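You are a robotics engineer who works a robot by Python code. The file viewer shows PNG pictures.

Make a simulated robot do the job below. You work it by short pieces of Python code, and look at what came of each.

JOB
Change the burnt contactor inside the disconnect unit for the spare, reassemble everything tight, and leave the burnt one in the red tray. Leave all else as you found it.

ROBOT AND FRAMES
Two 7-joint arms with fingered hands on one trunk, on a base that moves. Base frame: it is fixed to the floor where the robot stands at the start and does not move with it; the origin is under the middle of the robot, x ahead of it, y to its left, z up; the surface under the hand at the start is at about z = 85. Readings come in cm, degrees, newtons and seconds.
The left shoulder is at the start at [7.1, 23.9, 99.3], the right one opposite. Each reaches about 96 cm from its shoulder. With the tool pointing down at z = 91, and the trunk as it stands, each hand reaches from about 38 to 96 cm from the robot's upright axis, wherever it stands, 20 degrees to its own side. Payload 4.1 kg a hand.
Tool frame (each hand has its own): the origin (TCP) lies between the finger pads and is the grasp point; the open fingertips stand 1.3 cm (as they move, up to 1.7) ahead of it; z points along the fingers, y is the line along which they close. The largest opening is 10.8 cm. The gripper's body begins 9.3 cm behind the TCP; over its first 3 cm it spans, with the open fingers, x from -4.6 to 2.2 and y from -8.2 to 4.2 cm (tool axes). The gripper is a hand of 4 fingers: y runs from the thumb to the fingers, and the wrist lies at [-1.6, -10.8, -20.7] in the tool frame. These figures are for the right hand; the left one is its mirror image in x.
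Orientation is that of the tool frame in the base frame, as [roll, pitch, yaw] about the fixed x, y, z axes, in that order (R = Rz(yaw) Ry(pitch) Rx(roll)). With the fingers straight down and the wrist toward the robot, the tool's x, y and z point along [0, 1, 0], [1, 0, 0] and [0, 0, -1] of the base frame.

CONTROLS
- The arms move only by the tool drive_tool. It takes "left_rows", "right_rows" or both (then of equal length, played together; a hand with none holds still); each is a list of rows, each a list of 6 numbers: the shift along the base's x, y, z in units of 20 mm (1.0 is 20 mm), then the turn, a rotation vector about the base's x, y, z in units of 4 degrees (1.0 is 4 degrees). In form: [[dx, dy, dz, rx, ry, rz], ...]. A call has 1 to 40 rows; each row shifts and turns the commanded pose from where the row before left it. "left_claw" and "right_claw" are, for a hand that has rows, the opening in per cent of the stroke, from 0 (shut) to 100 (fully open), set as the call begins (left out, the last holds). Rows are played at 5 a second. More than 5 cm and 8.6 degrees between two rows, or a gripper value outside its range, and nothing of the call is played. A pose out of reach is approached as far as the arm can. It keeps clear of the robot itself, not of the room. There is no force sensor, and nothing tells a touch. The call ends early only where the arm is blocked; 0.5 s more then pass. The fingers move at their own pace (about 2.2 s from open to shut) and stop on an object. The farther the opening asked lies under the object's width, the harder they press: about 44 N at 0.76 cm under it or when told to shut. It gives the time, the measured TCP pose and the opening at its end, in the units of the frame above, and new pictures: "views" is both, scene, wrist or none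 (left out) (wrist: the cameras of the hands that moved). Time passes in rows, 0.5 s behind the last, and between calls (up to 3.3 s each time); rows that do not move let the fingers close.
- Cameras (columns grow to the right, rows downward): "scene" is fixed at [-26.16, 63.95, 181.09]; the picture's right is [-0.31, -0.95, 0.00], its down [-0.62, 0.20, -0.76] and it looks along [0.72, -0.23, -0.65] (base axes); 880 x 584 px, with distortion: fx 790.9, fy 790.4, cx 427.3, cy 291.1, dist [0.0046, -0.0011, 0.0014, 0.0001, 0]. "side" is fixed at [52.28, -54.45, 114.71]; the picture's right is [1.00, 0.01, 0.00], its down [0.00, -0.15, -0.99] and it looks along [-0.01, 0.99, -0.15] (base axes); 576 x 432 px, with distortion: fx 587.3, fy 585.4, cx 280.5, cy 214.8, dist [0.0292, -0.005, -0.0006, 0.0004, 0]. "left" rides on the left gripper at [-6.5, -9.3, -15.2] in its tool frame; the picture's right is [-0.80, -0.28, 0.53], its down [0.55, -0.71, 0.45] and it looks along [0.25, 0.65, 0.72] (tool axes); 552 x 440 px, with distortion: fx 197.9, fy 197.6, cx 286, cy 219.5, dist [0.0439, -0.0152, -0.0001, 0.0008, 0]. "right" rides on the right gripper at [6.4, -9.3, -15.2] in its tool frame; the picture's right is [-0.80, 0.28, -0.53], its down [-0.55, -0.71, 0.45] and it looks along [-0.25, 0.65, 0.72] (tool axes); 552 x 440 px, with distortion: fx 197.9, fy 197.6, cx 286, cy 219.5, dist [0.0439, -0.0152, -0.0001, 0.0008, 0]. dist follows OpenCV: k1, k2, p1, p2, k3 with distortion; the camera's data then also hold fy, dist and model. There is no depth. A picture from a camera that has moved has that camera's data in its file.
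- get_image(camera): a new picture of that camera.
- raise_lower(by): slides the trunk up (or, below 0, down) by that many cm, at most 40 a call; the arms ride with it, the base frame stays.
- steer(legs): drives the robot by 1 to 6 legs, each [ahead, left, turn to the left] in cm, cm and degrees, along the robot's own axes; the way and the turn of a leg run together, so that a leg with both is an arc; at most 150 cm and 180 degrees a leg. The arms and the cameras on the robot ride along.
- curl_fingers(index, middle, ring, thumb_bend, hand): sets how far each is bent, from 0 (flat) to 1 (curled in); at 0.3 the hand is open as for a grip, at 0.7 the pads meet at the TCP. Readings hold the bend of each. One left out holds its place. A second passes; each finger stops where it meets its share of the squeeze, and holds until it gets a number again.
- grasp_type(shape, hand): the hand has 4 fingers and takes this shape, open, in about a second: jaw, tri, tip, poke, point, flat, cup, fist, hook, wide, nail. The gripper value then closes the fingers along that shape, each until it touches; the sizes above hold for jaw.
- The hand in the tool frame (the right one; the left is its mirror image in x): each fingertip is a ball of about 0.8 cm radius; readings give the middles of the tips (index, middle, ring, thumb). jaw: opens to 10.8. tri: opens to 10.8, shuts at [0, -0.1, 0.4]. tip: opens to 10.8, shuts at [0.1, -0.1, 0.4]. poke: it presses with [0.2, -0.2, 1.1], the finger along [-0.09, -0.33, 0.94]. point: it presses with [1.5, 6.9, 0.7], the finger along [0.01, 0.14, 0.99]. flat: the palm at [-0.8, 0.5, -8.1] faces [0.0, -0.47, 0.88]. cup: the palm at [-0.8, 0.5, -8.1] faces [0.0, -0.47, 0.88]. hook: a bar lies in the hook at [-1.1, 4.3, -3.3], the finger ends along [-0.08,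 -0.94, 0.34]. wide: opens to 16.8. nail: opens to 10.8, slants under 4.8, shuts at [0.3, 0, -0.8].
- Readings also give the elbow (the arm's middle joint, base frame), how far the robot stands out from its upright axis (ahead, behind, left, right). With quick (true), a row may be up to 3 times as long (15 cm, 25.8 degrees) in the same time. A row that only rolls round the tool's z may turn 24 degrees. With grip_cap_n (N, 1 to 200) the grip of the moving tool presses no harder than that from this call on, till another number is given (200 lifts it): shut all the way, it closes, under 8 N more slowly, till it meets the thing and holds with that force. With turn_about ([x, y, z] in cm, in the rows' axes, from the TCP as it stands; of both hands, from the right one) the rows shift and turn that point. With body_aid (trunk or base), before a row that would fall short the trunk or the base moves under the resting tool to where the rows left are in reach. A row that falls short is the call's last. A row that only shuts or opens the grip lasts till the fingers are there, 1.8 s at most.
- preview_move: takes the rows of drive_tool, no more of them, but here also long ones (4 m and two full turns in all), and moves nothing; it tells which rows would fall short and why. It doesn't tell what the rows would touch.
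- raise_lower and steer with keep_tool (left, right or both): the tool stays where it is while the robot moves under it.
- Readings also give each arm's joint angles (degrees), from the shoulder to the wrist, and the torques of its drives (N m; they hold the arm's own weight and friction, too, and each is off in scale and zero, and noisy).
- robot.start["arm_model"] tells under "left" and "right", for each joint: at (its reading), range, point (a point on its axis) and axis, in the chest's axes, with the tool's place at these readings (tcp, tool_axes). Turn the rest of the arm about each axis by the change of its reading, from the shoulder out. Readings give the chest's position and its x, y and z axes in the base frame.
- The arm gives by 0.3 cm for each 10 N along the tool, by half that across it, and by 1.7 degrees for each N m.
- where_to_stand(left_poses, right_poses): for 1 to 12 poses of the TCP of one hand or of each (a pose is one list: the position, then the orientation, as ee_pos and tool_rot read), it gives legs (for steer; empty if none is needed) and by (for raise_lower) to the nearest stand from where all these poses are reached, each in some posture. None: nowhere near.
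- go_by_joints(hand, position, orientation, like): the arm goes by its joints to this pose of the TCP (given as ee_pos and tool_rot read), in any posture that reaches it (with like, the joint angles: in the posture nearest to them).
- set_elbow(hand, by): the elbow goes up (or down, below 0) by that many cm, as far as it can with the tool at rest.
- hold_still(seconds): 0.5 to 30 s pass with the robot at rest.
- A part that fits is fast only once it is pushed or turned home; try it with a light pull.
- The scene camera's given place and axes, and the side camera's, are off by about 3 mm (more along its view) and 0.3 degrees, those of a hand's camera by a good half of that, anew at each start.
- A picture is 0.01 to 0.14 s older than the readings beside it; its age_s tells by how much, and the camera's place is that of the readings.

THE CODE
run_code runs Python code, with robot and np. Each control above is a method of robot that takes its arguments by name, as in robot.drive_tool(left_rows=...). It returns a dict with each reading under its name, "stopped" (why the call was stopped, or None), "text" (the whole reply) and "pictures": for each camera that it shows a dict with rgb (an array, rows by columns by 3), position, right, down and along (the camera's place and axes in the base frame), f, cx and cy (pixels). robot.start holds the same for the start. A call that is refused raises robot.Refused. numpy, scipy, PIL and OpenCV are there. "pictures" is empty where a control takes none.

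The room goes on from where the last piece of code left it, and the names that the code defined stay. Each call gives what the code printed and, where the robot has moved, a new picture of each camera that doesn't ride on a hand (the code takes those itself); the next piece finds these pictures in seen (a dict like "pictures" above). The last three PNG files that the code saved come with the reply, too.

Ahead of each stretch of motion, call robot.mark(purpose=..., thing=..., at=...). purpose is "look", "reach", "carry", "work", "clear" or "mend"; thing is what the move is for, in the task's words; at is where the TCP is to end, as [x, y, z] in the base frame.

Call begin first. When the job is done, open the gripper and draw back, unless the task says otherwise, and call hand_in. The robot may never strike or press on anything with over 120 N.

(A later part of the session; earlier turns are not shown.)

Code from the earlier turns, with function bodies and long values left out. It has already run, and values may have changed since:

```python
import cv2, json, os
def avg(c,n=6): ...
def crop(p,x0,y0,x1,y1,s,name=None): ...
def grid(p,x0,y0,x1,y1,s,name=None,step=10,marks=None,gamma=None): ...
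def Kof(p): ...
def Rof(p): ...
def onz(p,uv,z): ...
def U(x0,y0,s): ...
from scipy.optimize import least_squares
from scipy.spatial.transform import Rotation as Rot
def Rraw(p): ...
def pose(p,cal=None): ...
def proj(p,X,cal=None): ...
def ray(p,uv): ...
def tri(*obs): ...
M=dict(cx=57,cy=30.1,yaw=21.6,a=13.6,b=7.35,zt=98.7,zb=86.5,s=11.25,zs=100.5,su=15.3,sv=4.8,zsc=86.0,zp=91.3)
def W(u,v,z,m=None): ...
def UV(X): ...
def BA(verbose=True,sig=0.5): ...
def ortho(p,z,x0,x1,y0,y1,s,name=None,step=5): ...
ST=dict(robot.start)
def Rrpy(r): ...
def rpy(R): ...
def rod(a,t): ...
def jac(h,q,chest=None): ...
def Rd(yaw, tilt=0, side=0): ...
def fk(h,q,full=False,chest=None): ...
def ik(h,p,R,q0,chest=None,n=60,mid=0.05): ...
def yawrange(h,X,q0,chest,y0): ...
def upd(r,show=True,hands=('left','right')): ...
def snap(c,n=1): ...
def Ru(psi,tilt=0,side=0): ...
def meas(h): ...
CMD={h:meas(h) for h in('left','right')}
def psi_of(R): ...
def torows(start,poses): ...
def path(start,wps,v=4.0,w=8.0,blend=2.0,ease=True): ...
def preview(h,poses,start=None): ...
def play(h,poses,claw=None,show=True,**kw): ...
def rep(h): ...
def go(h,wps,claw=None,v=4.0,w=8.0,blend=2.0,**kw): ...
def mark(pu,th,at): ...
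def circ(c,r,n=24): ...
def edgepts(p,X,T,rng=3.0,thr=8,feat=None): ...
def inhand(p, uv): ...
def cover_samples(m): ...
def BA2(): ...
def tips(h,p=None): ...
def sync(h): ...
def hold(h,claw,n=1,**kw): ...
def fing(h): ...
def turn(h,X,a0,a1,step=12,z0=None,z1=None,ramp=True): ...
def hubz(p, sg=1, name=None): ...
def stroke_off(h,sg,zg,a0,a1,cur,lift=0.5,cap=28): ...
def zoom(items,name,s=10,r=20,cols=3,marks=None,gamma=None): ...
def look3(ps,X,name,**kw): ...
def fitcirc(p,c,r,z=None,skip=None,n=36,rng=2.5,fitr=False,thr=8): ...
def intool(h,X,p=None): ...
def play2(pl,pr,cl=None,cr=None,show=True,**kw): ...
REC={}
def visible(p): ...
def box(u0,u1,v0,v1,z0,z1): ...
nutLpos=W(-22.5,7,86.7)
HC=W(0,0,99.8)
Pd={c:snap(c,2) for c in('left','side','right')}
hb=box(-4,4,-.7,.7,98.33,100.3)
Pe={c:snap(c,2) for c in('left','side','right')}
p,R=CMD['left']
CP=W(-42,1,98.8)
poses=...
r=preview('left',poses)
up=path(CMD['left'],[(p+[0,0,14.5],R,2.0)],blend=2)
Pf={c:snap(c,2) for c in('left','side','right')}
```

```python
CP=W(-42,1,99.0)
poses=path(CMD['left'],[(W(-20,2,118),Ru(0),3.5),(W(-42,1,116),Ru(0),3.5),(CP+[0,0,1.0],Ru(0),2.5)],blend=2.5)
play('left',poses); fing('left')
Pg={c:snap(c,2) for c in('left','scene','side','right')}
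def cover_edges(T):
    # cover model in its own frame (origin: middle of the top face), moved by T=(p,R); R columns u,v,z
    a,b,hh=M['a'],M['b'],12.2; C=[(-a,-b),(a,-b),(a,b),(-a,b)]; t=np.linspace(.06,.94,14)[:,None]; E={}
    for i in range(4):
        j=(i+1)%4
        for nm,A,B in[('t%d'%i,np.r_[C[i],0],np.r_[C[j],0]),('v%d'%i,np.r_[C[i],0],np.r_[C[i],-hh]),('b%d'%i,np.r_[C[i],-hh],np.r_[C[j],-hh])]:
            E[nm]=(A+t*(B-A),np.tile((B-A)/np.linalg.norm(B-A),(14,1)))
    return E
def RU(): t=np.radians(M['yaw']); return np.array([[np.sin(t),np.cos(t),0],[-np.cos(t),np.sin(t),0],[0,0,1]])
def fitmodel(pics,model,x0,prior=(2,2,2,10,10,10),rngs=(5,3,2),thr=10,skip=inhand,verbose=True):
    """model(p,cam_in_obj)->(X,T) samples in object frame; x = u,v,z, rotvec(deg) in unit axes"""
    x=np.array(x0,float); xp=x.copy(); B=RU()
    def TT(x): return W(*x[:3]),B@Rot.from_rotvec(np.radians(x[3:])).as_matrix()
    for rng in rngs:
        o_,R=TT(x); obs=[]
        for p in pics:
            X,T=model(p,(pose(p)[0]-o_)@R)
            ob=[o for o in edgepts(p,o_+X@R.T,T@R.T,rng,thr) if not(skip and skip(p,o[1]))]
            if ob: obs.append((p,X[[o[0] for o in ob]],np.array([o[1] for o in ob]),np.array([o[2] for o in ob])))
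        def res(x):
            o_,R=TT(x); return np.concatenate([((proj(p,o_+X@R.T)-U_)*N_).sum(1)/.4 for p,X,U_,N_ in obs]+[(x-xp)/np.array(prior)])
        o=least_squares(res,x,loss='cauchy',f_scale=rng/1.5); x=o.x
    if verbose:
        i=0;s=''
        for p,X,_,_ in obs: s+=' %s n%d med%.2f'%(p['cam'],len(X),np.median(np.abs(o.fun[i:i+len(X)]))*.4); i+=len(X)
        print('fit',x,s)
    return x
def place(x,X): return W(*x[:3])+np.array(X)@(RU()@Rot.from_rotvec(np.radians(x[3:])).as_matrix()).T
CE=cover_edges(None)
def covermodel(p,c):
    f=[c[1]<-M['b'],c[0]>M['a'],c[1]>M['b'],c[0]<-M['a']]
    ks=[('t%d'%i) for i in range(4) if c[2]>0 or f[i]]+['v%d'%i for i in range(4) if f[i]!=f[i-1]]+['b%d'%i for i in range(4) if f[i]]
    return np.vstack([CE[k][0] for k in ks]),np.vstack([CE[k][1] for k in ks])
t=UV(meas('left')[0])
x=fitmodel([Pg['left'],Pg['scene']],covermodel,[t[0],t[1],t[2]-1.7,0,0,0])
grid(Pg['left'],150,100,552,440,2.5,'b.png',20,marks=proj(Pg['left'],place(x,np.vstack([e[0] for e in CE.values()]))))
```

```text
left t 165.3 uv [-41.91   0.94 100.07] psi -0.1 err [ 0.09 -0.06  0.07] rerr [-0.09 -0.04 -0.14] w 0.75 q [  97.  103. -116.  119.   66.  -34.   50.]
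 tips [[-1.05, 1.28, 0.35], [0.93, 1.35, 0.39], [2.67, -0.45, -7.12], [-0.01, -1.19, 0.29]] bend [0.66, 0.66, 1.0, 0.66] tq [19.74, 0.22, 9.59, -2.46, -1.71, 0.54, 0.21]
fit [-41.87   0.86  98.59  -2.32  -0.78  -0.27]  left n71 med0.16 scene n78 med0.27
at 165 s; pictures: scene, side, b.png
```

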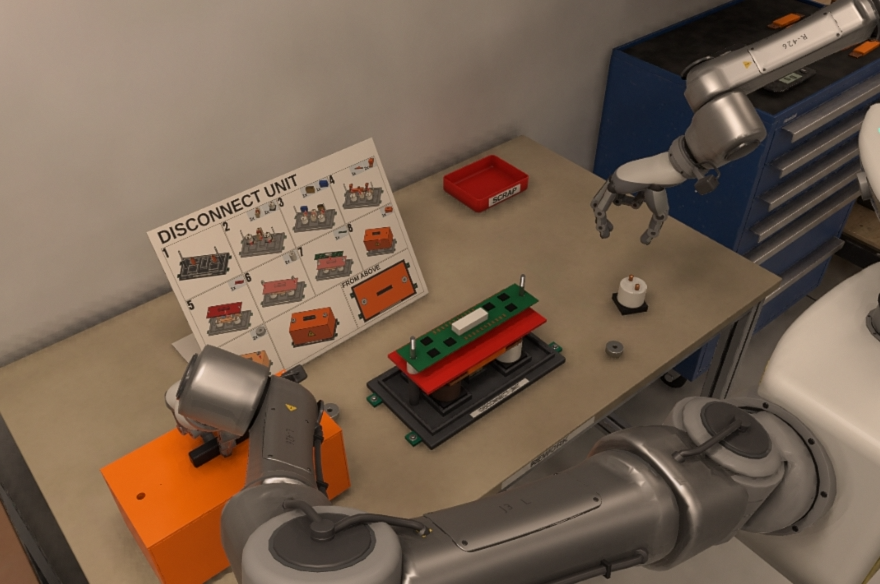

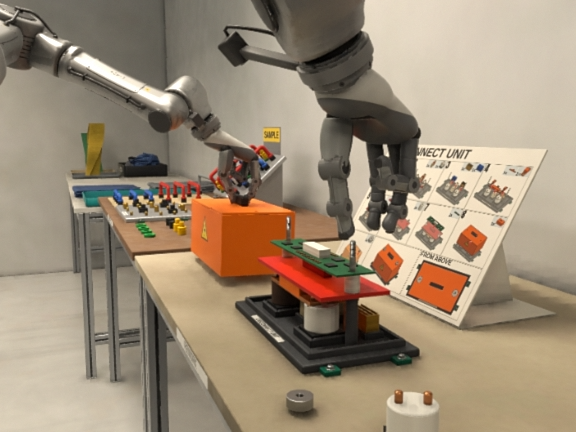

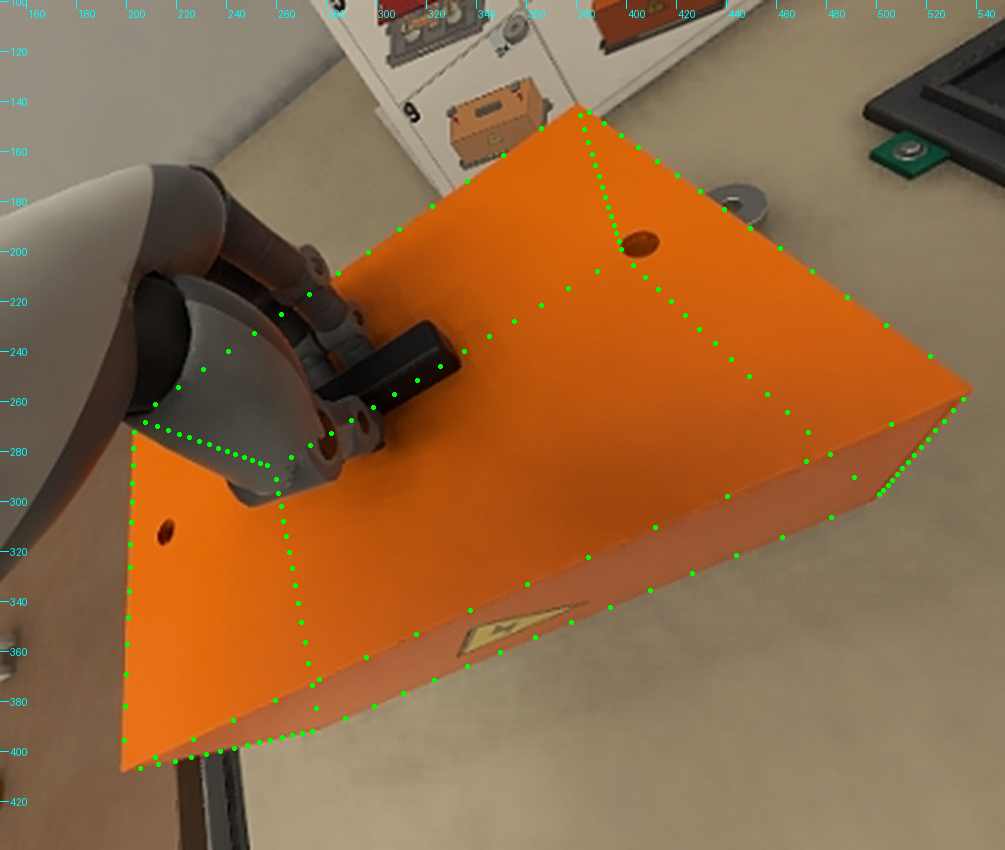

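```python
p,R=CMD['left']
go('left',[(p+[0,0,-1.55],R)],v=0.5,blend=0); fing('left')
mark('clear','cover',W(-42,1,105))
hold('left',38,n=2)
REC['cover_tab']=(meas('left'),snap('left',2))
go('left',[(p+[0,0,5],R)],v=2.5,blend=1)
Ph={c:snap(c,3) for c in('left','scene','side','right')}
grid(Ph['scene'],360,260,580,460,5.5,'a.png',10,gamma=.7)
grid(Ph['side'],230,205,425,385,6,'b.png',10,gamma=.7)
grid(Ph['right'],50,10,260,250,5,'c.png',10,gamma=.7)
```

```text
left t 166.6 uv [-41.8    0.98  98.55] psi -0.0 err [ 0.2  -0.02  0.1 ] rerr [-0.15 -0.17 -0.04] w 0.74 q [  95.  102. -117.  118.   62.  -32.   53.]
 tips [[-1.05, 1.18, 0.41], [0.92, 1.19, 0.45], [2.67, -0.45, -7.12], [0.07, -1.36, 0.19]] bend [0.67, 0.67, 1.0, 0.65] tq [17.22, -0.32, 7.89, -1.4, -1.31, 0.28, 0.27]
left t 168.5 uv [-41.83   0.82  98.46] psi -0.1 err [ 0.17 -0.18  0.01] rerr [-0.15 -0.17 -0.14] w 3.56 q [  94.  102. -117.  118.   62.  -32.   53.]
left t 170.2 uv [-41.92   1.33 105.1 ] psi -0.1 err [0.08 0.33 0.1 ] rerr [-0.15 -0.17 -0.14] w 4.15 q [ 101.  104. -111.  118.   76.  -41.   42.]
at 170 s; pictures: scene, side, a.png, b.png, c.png
```

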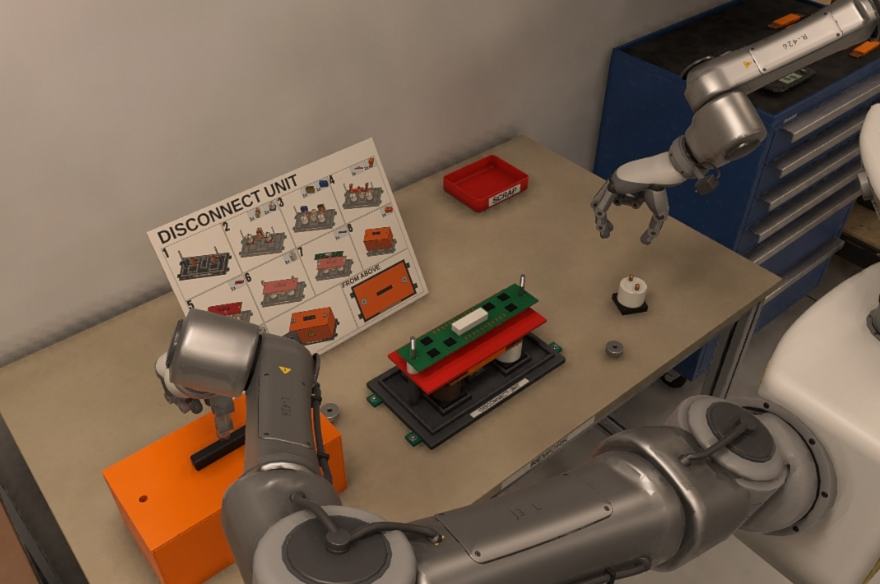

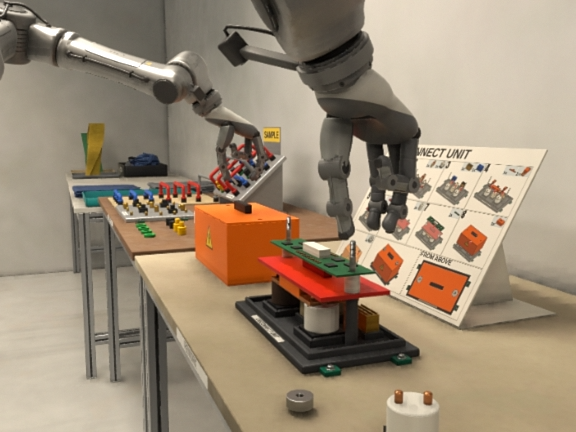

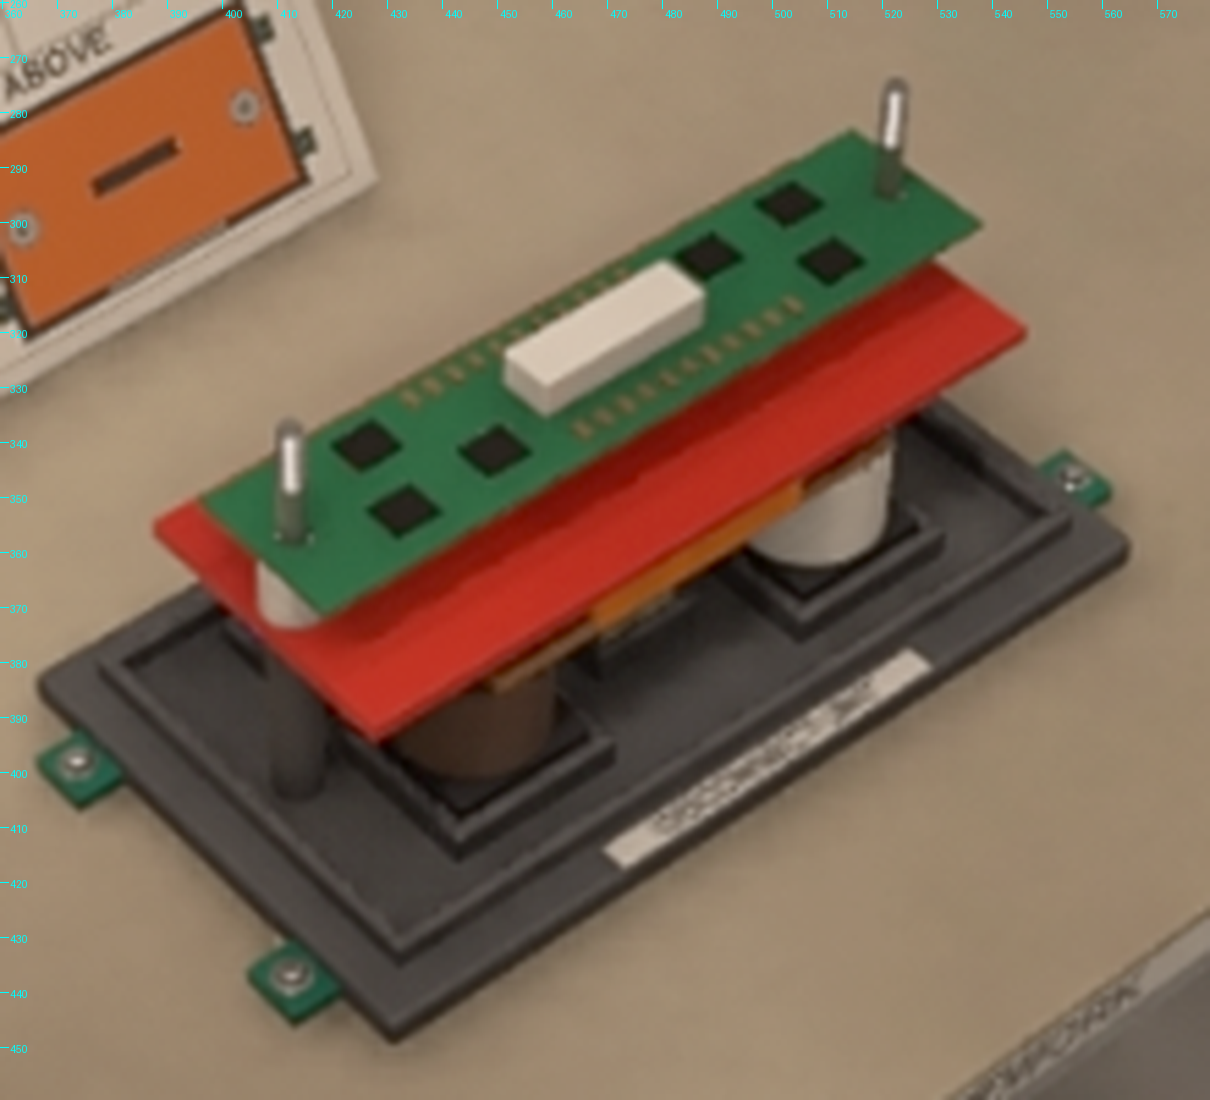

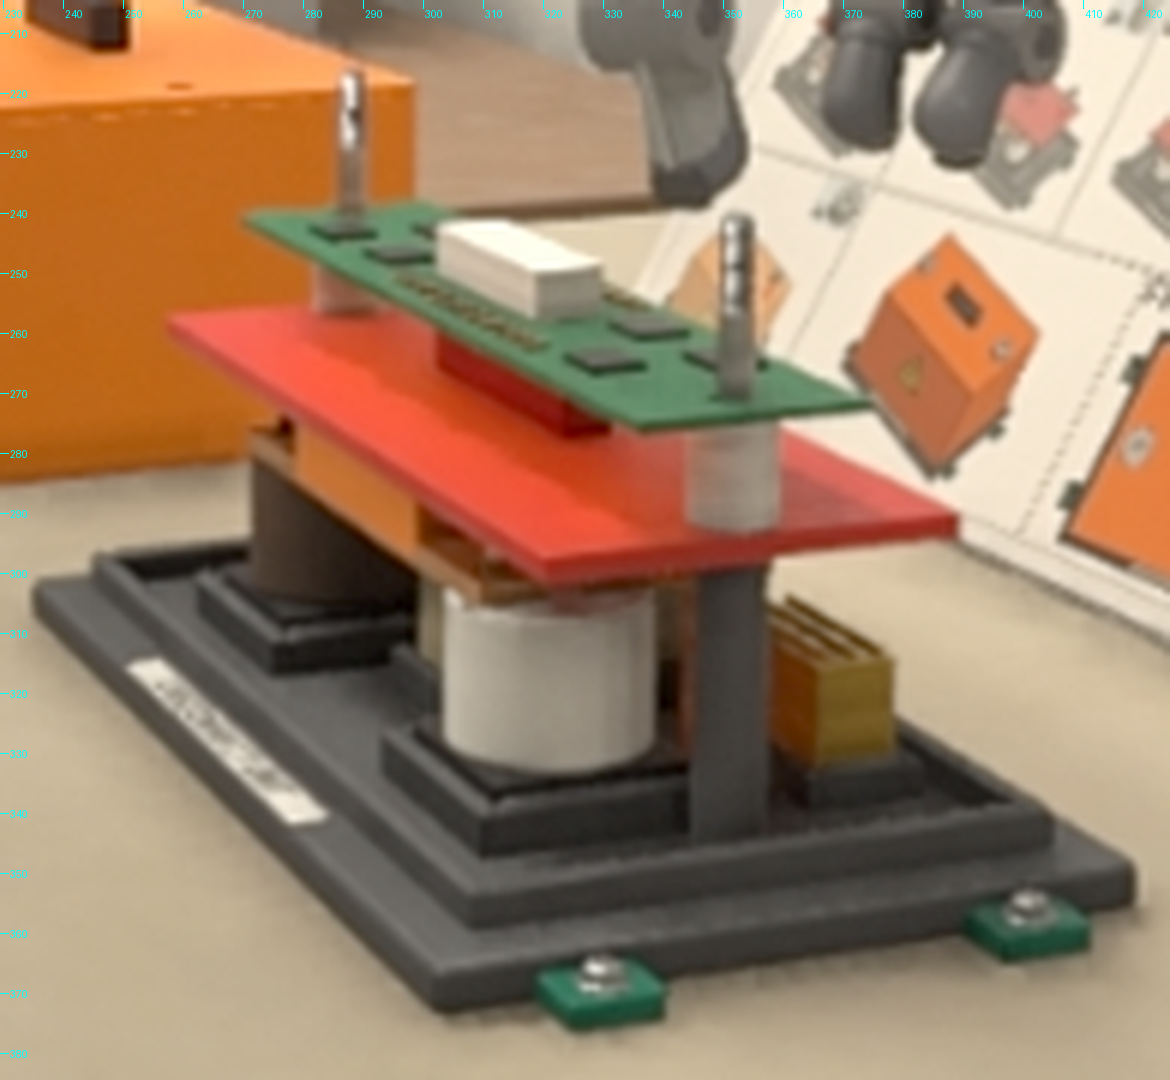

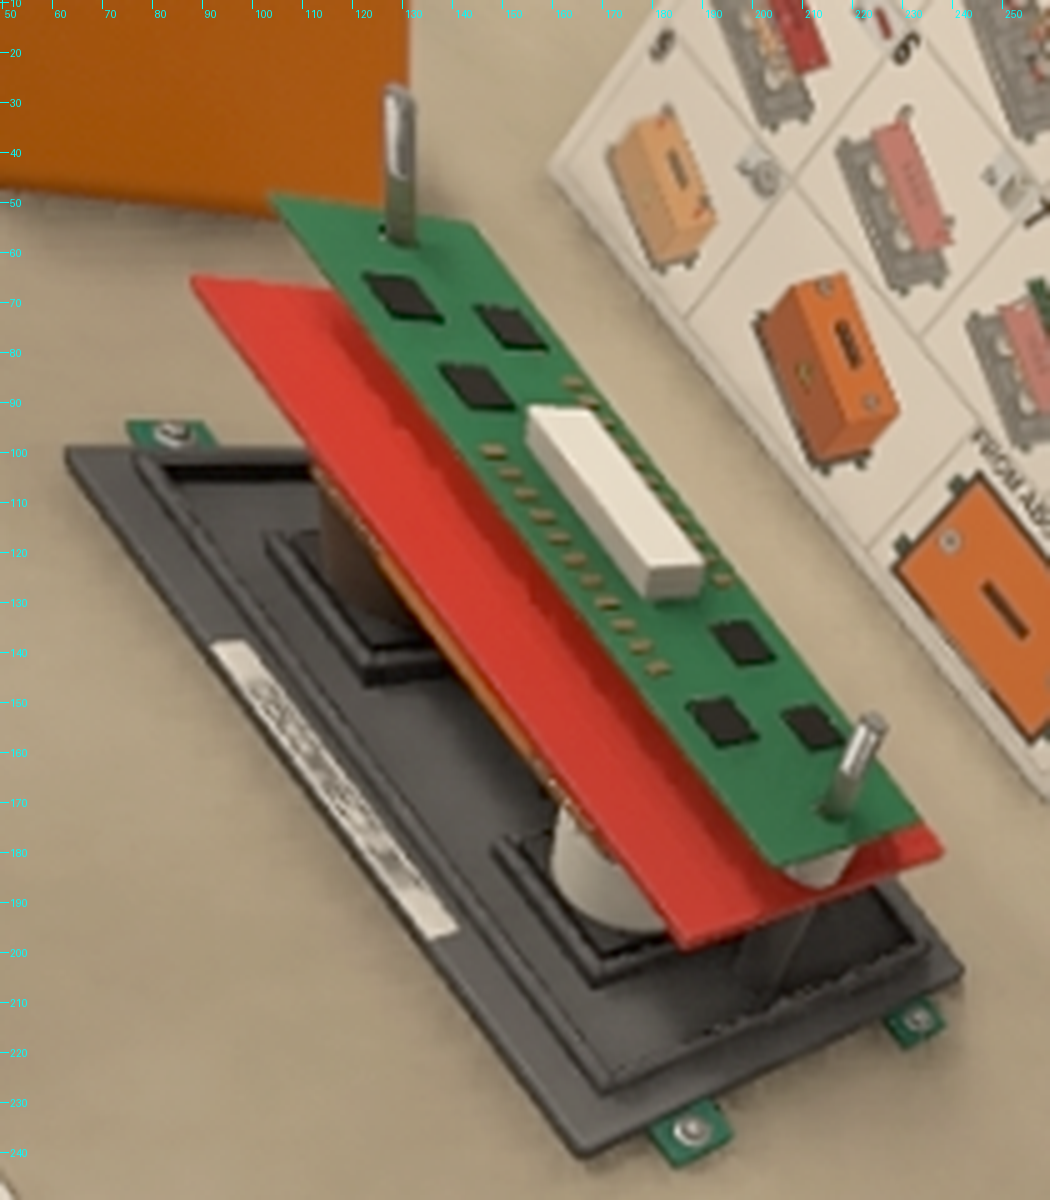

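```python
sc=U(360,260,5.5); sd=U(230,205,6); rt=U(50,10,5); S,D,Rr=Ph['scene'],Ph['side'],Ph['right']
def T3(name,*obs):
    X,e=tri(*obs); print(name,UV(X),[tuple(x.tolist()) for x in e]); return UV(X)
T3('pcb NL',(S,sc(328,613)),(D,sd(242,217)),(Rr,rt(269,192)))
T3('pcb NR',(S,sc(986,222)),(D,sd(645,424)),(Rr,rt(778,862)))
T3('pcb FR',(S,sc(852,128)),(D,sd(874,400)),(Rr,rt(921,823)))
T3('pcb FL',(S,sc(198,497)),(D,sd(432,202)),(Rr,rt(470,222)))
T3('blk NL',(S,sc(547,385)),(D,sd(438,226)),(Rr,rt(528,406)))
T3('blk NR',(S,sc(706,290)),(D,sd(538,270)),(Rr,rt(648,563)))
T3('blk FR',(S,sc(664,259)),(D,sd(601,264)),(Rr,rt(705,558)))
T3('blk FL',(S,sc(503,350)),(D,sd(497,221)),(Rr,rt(586,408)))
T3('sh NL',(S,sc(373,728)),(D,sd(166,316)),(Rr,rt(190,276)))
T3('sh NR',(S,sc(1028,325)),(D,sd(548,562)),(Rr,rt(685,941)))
T3('sh FR',(D,sd(958,513)),(Rr,rt(945,847)))
T3('stR',(S,sc(896,84)),(D,sd(737,216)),(Rr,rt(873,719)))
T3('stL',(S,sc(290,427)),(D,sd(352,71)),(Rr,rt(398,89)))
```

```text
pcb NL [-12.29  -2.86  96.31] [(-0.2, -0.2), (-0.2, -0.3), (-0.1, 0.3)]
pcb NR [12.42 -2.78 96.37] [(-0.7, -0.4), (-0.4, -0.2), (-0.0, 0.8)]
pcb FR [12.43  2.67 96.31] [(0.1, 0.0), (-0.4, 0.4), (0.6, -0.4)]
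pcb FL [-12.36   2.71  96.33] [(-0.1, 0.1), (-0.8, -0.2), (0.6, 0.1)]
blk NL [-2.94 -0.96 97.62] [(-0.1, -0.0), (-0.1, -0.1), (0.0, 0.1)]
blk NR [ 2.98 -0.96 97.7 ] [(-0.2, 0.2), (-0.4, -0.4), (0.4, 0.4)]
blk FR [ 2.95  0.77 97.71] [(-0.2, 0.1), (0.0, -0.5), (-0.1, 0.5)]
blk FL [-3.01  0.77 97.63] [(0.2, 0.5), (0.4, -0.2), (0.1, -0.1)]
sh NL [-12.38  -4.96  93.59] [(0.2, 0.1), (0.4, 0.2), (-0.1, -0.3)]
sh NR [12.44 -4.98 93.62] [(-0.1, 0.5), (-0.3, -0.3), (0.6, 0.2)]
sh FR [12.23  5.02 93.57] [(0.1, -0.1), (-0.2, 0.1)]
stR [ 11.17   0.   100.38] [(-0.1, 0.2), (-0.2, -0.1), (0.3, 0.1)]
stL [-11.22  -0.01 100.37] [(-0.0, 0.1), (-0.0, -0.2), (-0.0, 0.1)]
at 170 s; pictures: none, as the robot has not moved
```

```python
def shut(h,cap=None,claw=0,maxn=3):
    kw={} if cap is None else dict(grip_cap_n=cap)
    w0=None
    hold(h,claw,n=3,show=False,**kw)
    for i in range(maxn):
        w0=ST[h+'_grip_width']; b0=np.array(ST[h+'_bend'])
        if ST[h+'_bend'][2]>=0.985 or ST[h+'_shape']!='tri': break
        hold(h,None,n=1,show=False)
    rep(h); fing(h)
def arrive(h,wps,fin,claw=None,vf=1.0,**kw):
    """flowing move through wps, then a short corrected last leg to fin=(p,R)"""
    poses=path(CMD[h],wps,blend=kw.pop('blend',1.5),**kw)
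    r=robot.preview_move(**{h+'_rows':torows(CMD[h],poses[:40])})
    if 'every row' not in r['text']: print(r['text']); return False
    play(h,poses,claw); 
    if ST.get('stopped'): return False
    if fin is not None: sync(h); go(h,[fin],v=vf,blend=0)
    return True
sync('right')
G=W(0,-0.08,97.68)
mark('reach','circuit board',G)
arrive('right',[(W(4,-1,105),Ru(3)),(G+[0,0,2.6],Ru(0),2.5)],(G,Ru(0)),claw=32)
Pi={c:snap(c,2) for c in('side','right','scene')}
look3([Pi['right'],Pi['side'],Pi['scene']],G,'b.png',r=36,s=7,marks=np.vstack([box(-3,3,-.98,.8,96.32,97.66),tips('right')]))
```

```text
right t 172.8 uv [  0.02  -0.24 100.37] psi 0.1 err [ 0.02 -0.16  0.09] rerr [0.21 0.29 0.06] w 3.3 q [ 121.   25. -108.   96. -100.   58.  -78.]
right t 174.5 uv [ 0.05 -0.11 97.94] psi 0.3 err [ 0.05 -0.03  0.26] rerr [ 0.02 -0.32  0.26] w 3.3 q [ 120.   22. -110.   96. -103.   57.  -75.]
at 175 s; pictures: scene, side, b.png
```

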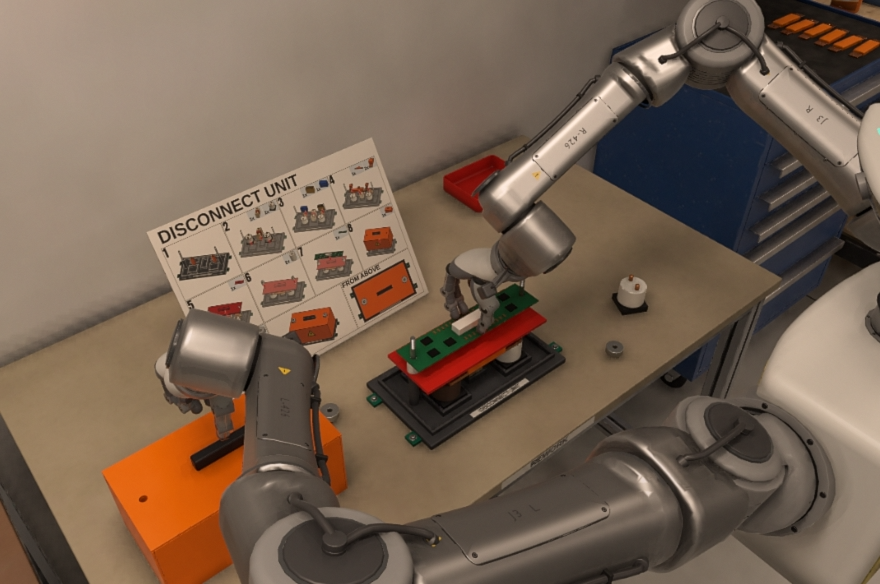

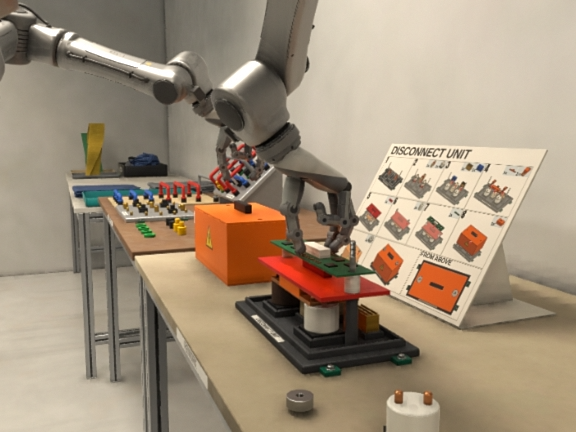

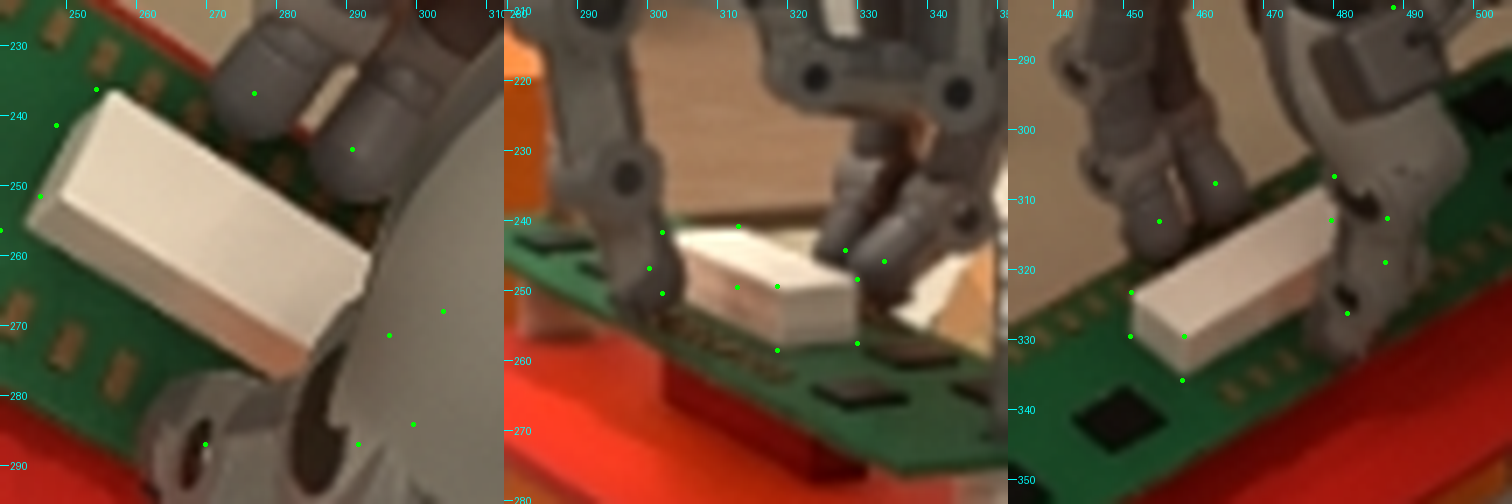

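```python
p,R=CMD['right']
play('right',[(p+[0,0,-.2],R)]*2)
shut('right',18)
Pj={c:snap(c,2) for c in('side','right','scene')}
REC['pcb_on']=(meas('right'),Pj)
look3([Pj['right'],Pj['side'],Pj['scene']],G,'b.png',r=36,s=7,marks=np.vstack([box(-3,3,-.98,.8,96.32,97.66),tips('right')]))
grid(Pj['right'],60,100,420,400,3,'a.png',20,marks=proj(Pj['right'],box(-12.4,12.4,-2.83,2.69,96.32,96.32)))
```

```text
right t 175.4 uv [-0.01 -0.02 97.77] psi 0.2 err [-0.01  0.06  0.29] rerr [ 0.14 -0.37  0.16] w 3.46 q [ 119.   22. -110.   95. -103.   57.  -75.]
right t 177.9 uv [-0.13  0.28 97.73] psi 0.1 err [-0.13  0.36  0.25] rerr [-0.04 -0.45  0.06] w 1.57 q [ 119.   22. -110.   95. -103.   57.  -75.]
 tips [[0.83, 1.22, 0.35], [-0.86, 1.16, 0.43], [-2.7, -0.52, -6.74], [-0.03, -1.71, 0.2]] bend [0.67, 0.67, 1.0, 0.62] tq [18.35, 7.18, 6.55, -2.75, 0.49, 0.35, -0.25]
at 178 s; pictures: scene, side, b.png, a.png
```

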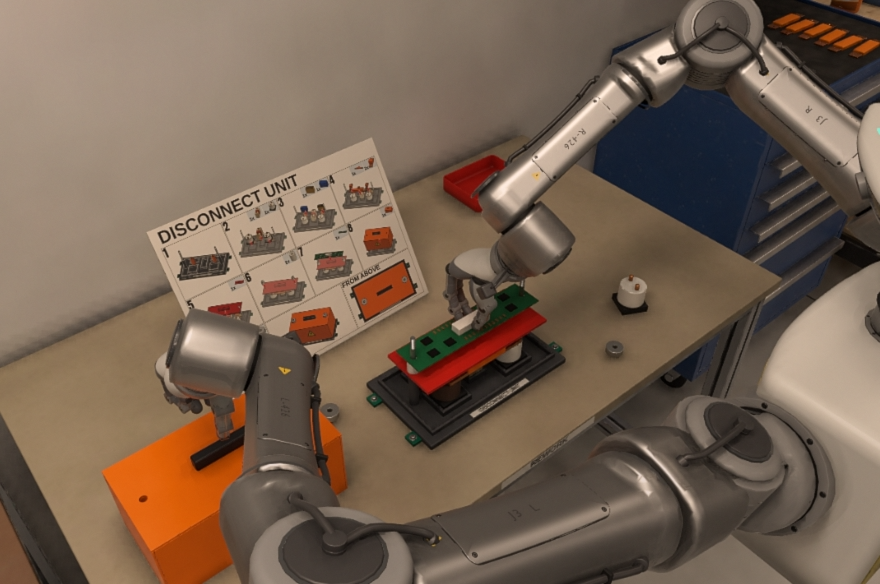

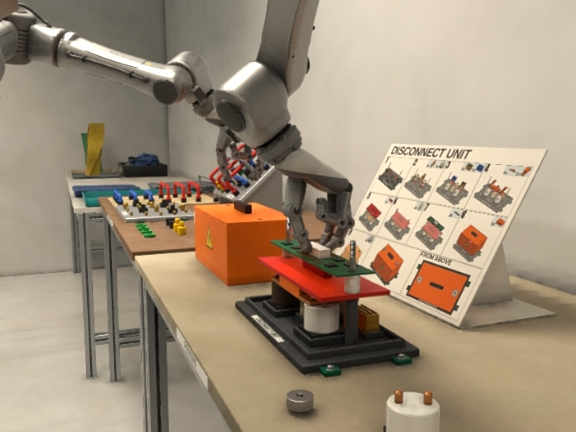

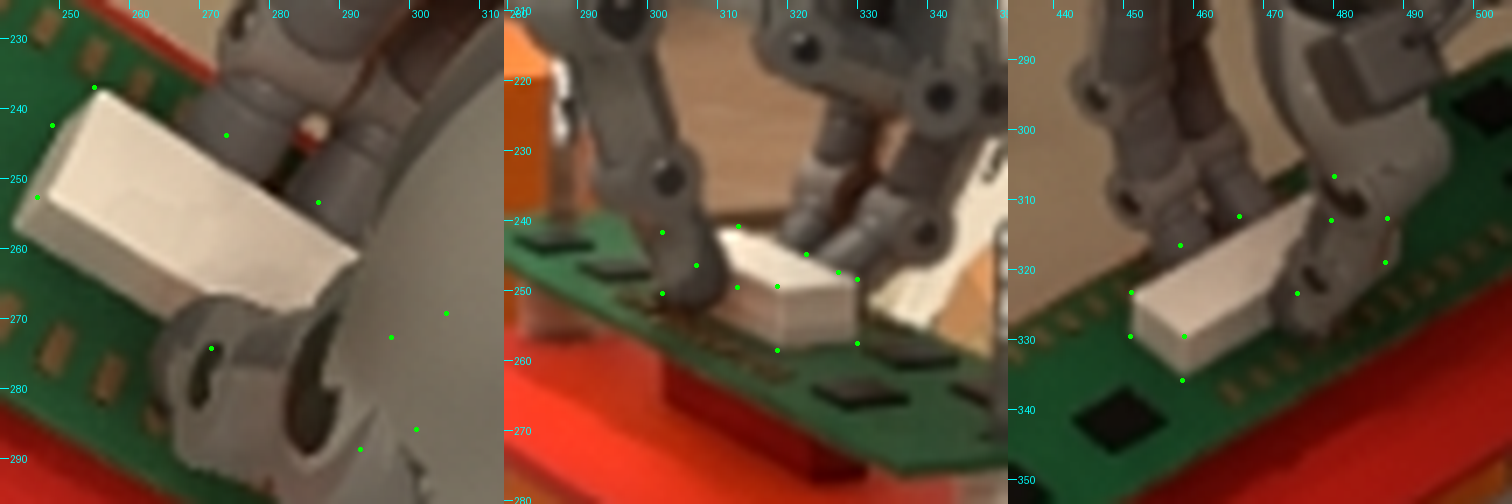

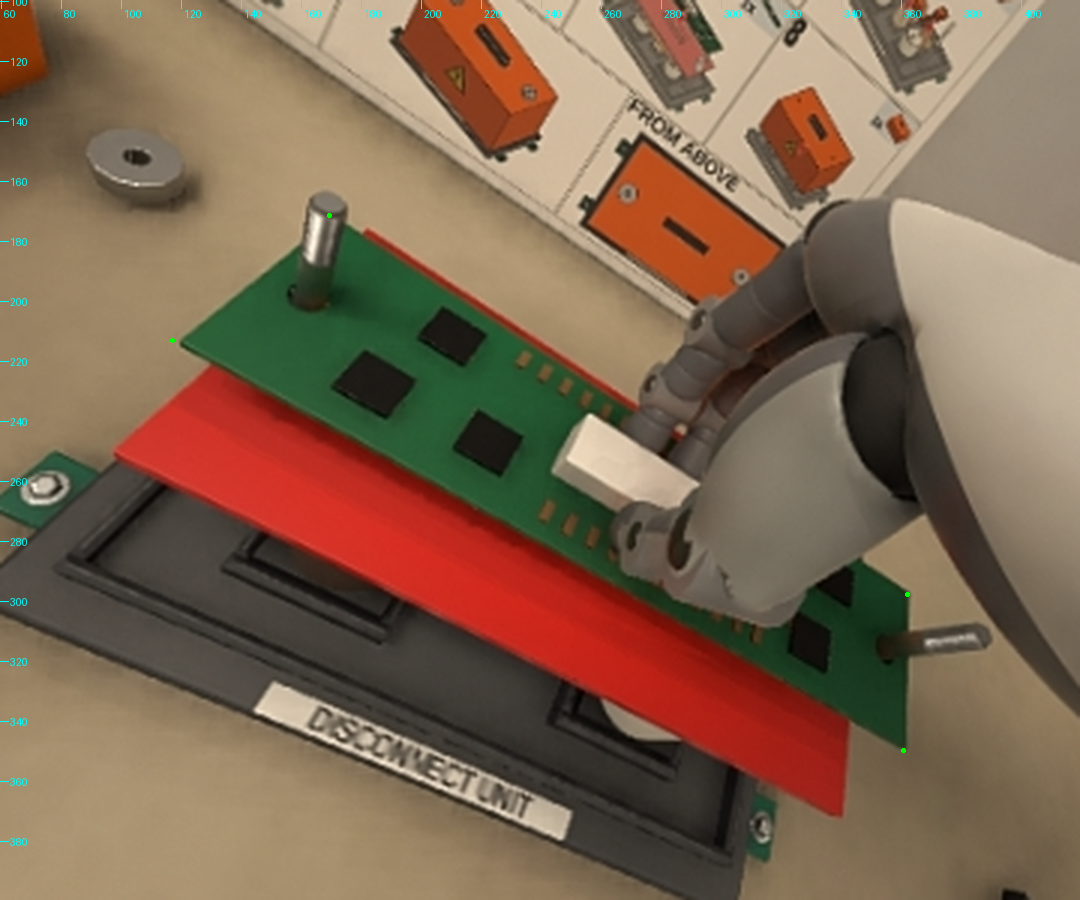

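```python
mark('carry','circuit board',W(42,8,86.6))
p,R=CMD['right']
go('right',[(p+(W(0,0.15,2.0)-W(0,0,0)),R)],v=0.6,blend=1); fing('right')
Pk={c:snap(c,2) for c in('side','right','scene')}
def rectE(a,b,z=0,n=16,c=(0,0)):
    C=np.array([(-a,-b),(a,-b),(a,b),(-a,b)])+c; X=[];T=[]
    for i in range(4):
        A,B=np.r_[C[i],z],np.r_[C[(i+1)%4],z]; k=max(4,int(n*np.linalg.norm(B-A)/(2*max(a,b))))
        t=np.linspace(.08,.92,k)[:,None]; X.append(A+t*(B-A)); T.append(np.tile((B-A)/np.linalg.norm(B-A),(k,1)))
    return np.vstack(X),np.vstack(T)
def cat(*E): return np.vstack([e[0] for e in E]),np.vstack([e[1] for e in E])
PCBE=cat(rectE(12.38,2.76,0,24),rectE(2.97,.88,1.34,8))
pcbmodel=lambda p,c:PCBE
x0=fitmodel([Ph['scene'],Ph['side'],Ph['right']],pcbmodel,[0,-.07,96.32,0,0,0],rngs=(2,1.5))
x1=fitmodel(list(Pj.values()),pcbmodel,x0,rngs=(3,2,1.5))
x2=fitmodel(list(Pk.values()),pcbmodel,x0+[0,0,2,0,0,0],rngs=(4,3,2,1.5))
grid(Pk['right'],60,100,420,400,3,'a.png',20,marks=proj(Pk['right'],place(x2,PCBE[0])))
grid(Pk['side'],250,190,400,310,7,'b.png',20,marks=proj(Pk['side'],place(x2,PCBE[0])))
```

```text
right t 179.4 uv [ 0.17  0.28 99.65] psi -0.1 err [0.17 0.21 0.17] rerr [-0.15 -0.17 -0.14] w 1.47 q [ 120.   24. -109.   95. -101.   57.  -78.]
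 tips [[0.91, 1.23, 0.37], [-0.86, 1.16, 0.43], [-2.62, -0.5, -7.08], [-0.03, -1.71, 0.2]] bend [0.67, 0.67, 1.0, 0.61] tq [20.6, 10.17, 7.59, -5.2, -0.42, 0.49, -0.19]
fit [ 0.03 -0.1  96.27  2.12  0.06  0.09]  scene n82 med0.29 side n67 med0.36 right n82 med0.15
fit [ 0.   -0.01 96.17  2.68 -0.04 -0.21]  side n61 med0.27 right n23 med0.18 scene n69 med0.26
fit [ 0.08  0.03 98.09  1.51 -0.32 -0.52]  side n63 med0.29 right n24 med0.25 scene n67 med0.14
at 179 s; pictures: scene, side, a.png, b.png
```

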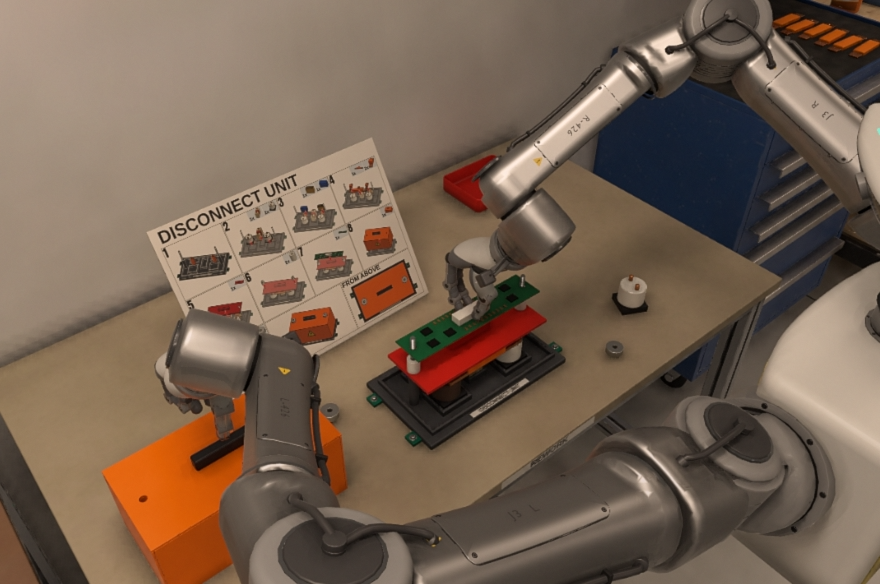

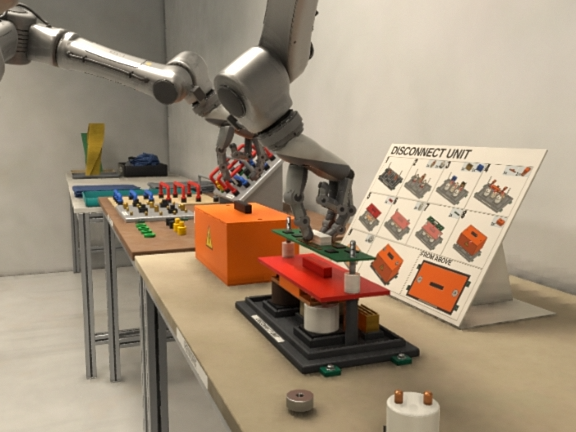

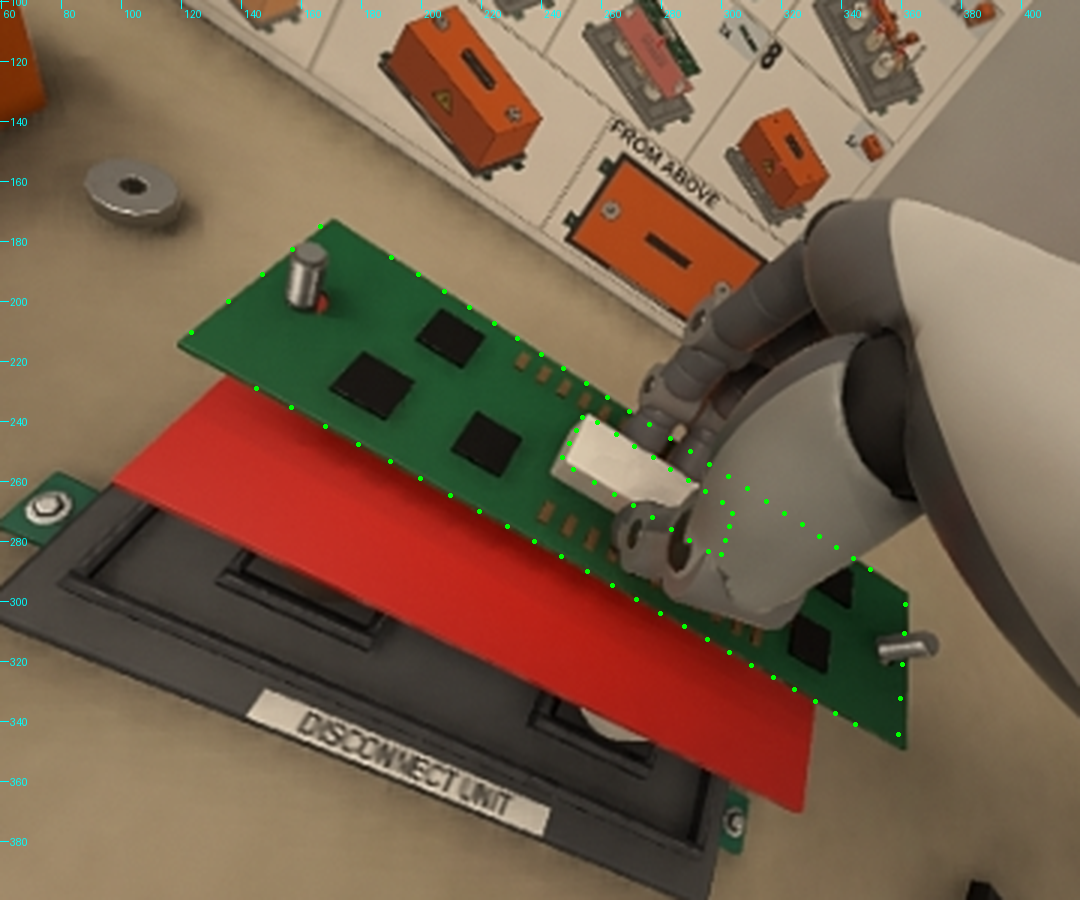

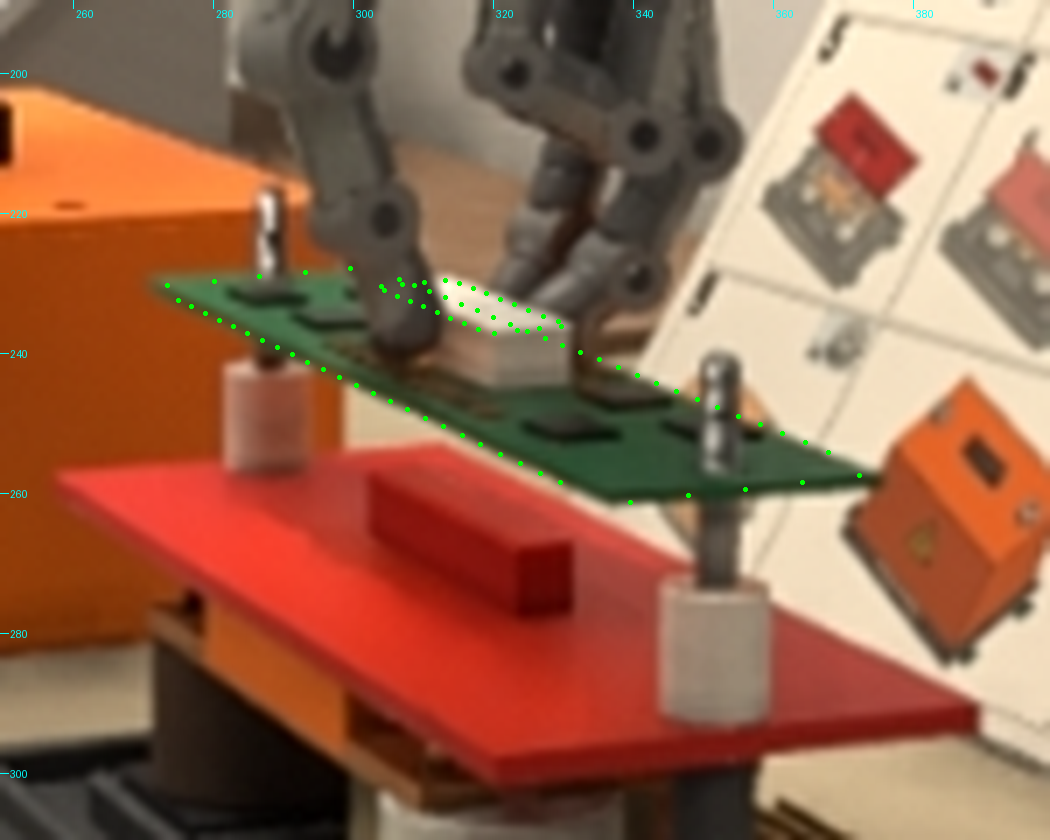

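```python
REC['pcb_mid']=(meas('right'),Pk)
p,R=CMD['right']
PP=W(43,8,86.6)
arrive('right',[(p+[0,0,5.5],R,1.2),(W(30,6,105),Ru(0)),(PP+[0,0,9],Ru(0)),(PP+[0,0,1.0],Ru(0),2.5)],None,blend=2)
fing('right')
Pl={c:snap(c,2) for c in('side','right','scene')}
def slab(a,b,t,n=24,z=0,c=(0,0)):
    C=np.array([(-a,-b),(a,-b),(a,b),(-a,b)])+c
    def f(cam):
        vis=[cam[1]<C[0,1],cam[0]>C[1,0],cam[1]>C[2,1],cam[0]<C[0,0]]; X=[];T=[]
        for i in range(4):
            zz=z-t if vis[i] else z
            A,B=np.r_[C[i],zz],np.r_[C[(i+1)%4],zz]; k=max(5,int(n*np.linalg.norm(B-A)/(2*max(a,b))))
            s=np.linspace(.08,.92,k)[:,None]; X.append(A+s*(B-A)); T.append(np.tile((B-A)/np.linalg.norm(B-A),(k,1)))
        return np.vstack(X),np.vstack(T)
    return f
_ps=slab(12.38,2.76,0.2)
pcbmodel=lambda p,c:cat(_ps(c),rectE(2.97,.88,1.34,8))
def inhand(p,uv):
    if p['cam'] not in('left','right'): return False
    x=uv[0] if p['cam']=='right' else 567-uv[0]
    poly=np.array([(262,245),(280,212),(330,165),(365,162),(552,195),(552,440),(500,440),(440,345),(366,272),(332,305),(318,316),(262,298),(258,272),(285,262)],np.float32)
    return cv2.pointPolygonTest(poly,(float(x),float(uv[1])),False)>=0
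fitmodel.__defaults__=fitmodel.__defaults__[:3]+(inhand,True)
x0=fitmodel([Ph['scene'],Ph['side'],Ph['right']],pcbmodel,[0,-.07,96.32,0,0,0],rngs=(2,1.5))
x2=fitmodel(list(Pk.values()),pcbmodel,x0+[0,0,2,0,0,0],rngs=(4,3,2,1.5))
t=UV(meas('right')[0])
x3=fitmodel([Pl['right'],Pl['scene']],pcbmodel,[t[0],t[1]-.25,t[2]-1.4,0,0,0],rngs=(4,3,2,1.5))
grid(Pl['right'],60,100,420,400,3,'a.png',20,marks=proj(Pl['right'],place(x3,PCBE[0])))
```

```text
right t 184.4 uv [43.26  8.14 87.67] psi -0.1 err [0.26 0.14 0.07] rerr [-0.06 -0.13 -0.14] w 1.39 q [  98.   69. -123.   95. -117.   27. -111.]
 tips [[0.91, 1.23, 0.37], [-0.86, 1.16, 0.43], [-2.62, -0.5, -7.08], [-0.03, -1.71, 0.2]] bend [0.67, 0.67, 1.0, 0.62] tq [19.78, 3.53, 8.39, -3.3, -0.21, 0.07, -0.15]
fit [ 0.02 -0.06 96.29  0.61  0.04  0.06]  scene n81 med0.16 side n61 med0.15 right n81 med0.08
fit [ 0.12  0.05 98.16 -0.47 -0.29 -0.46]  side n67 med0.13 right n49 med0.24 scene n70 med0.10
fit [43.16  7.93 86.3   0.56 -0.   -0.74]  right n49 med0.23 scene n62 med0.52
at 184 s; pictures: scene, side, a.png
```

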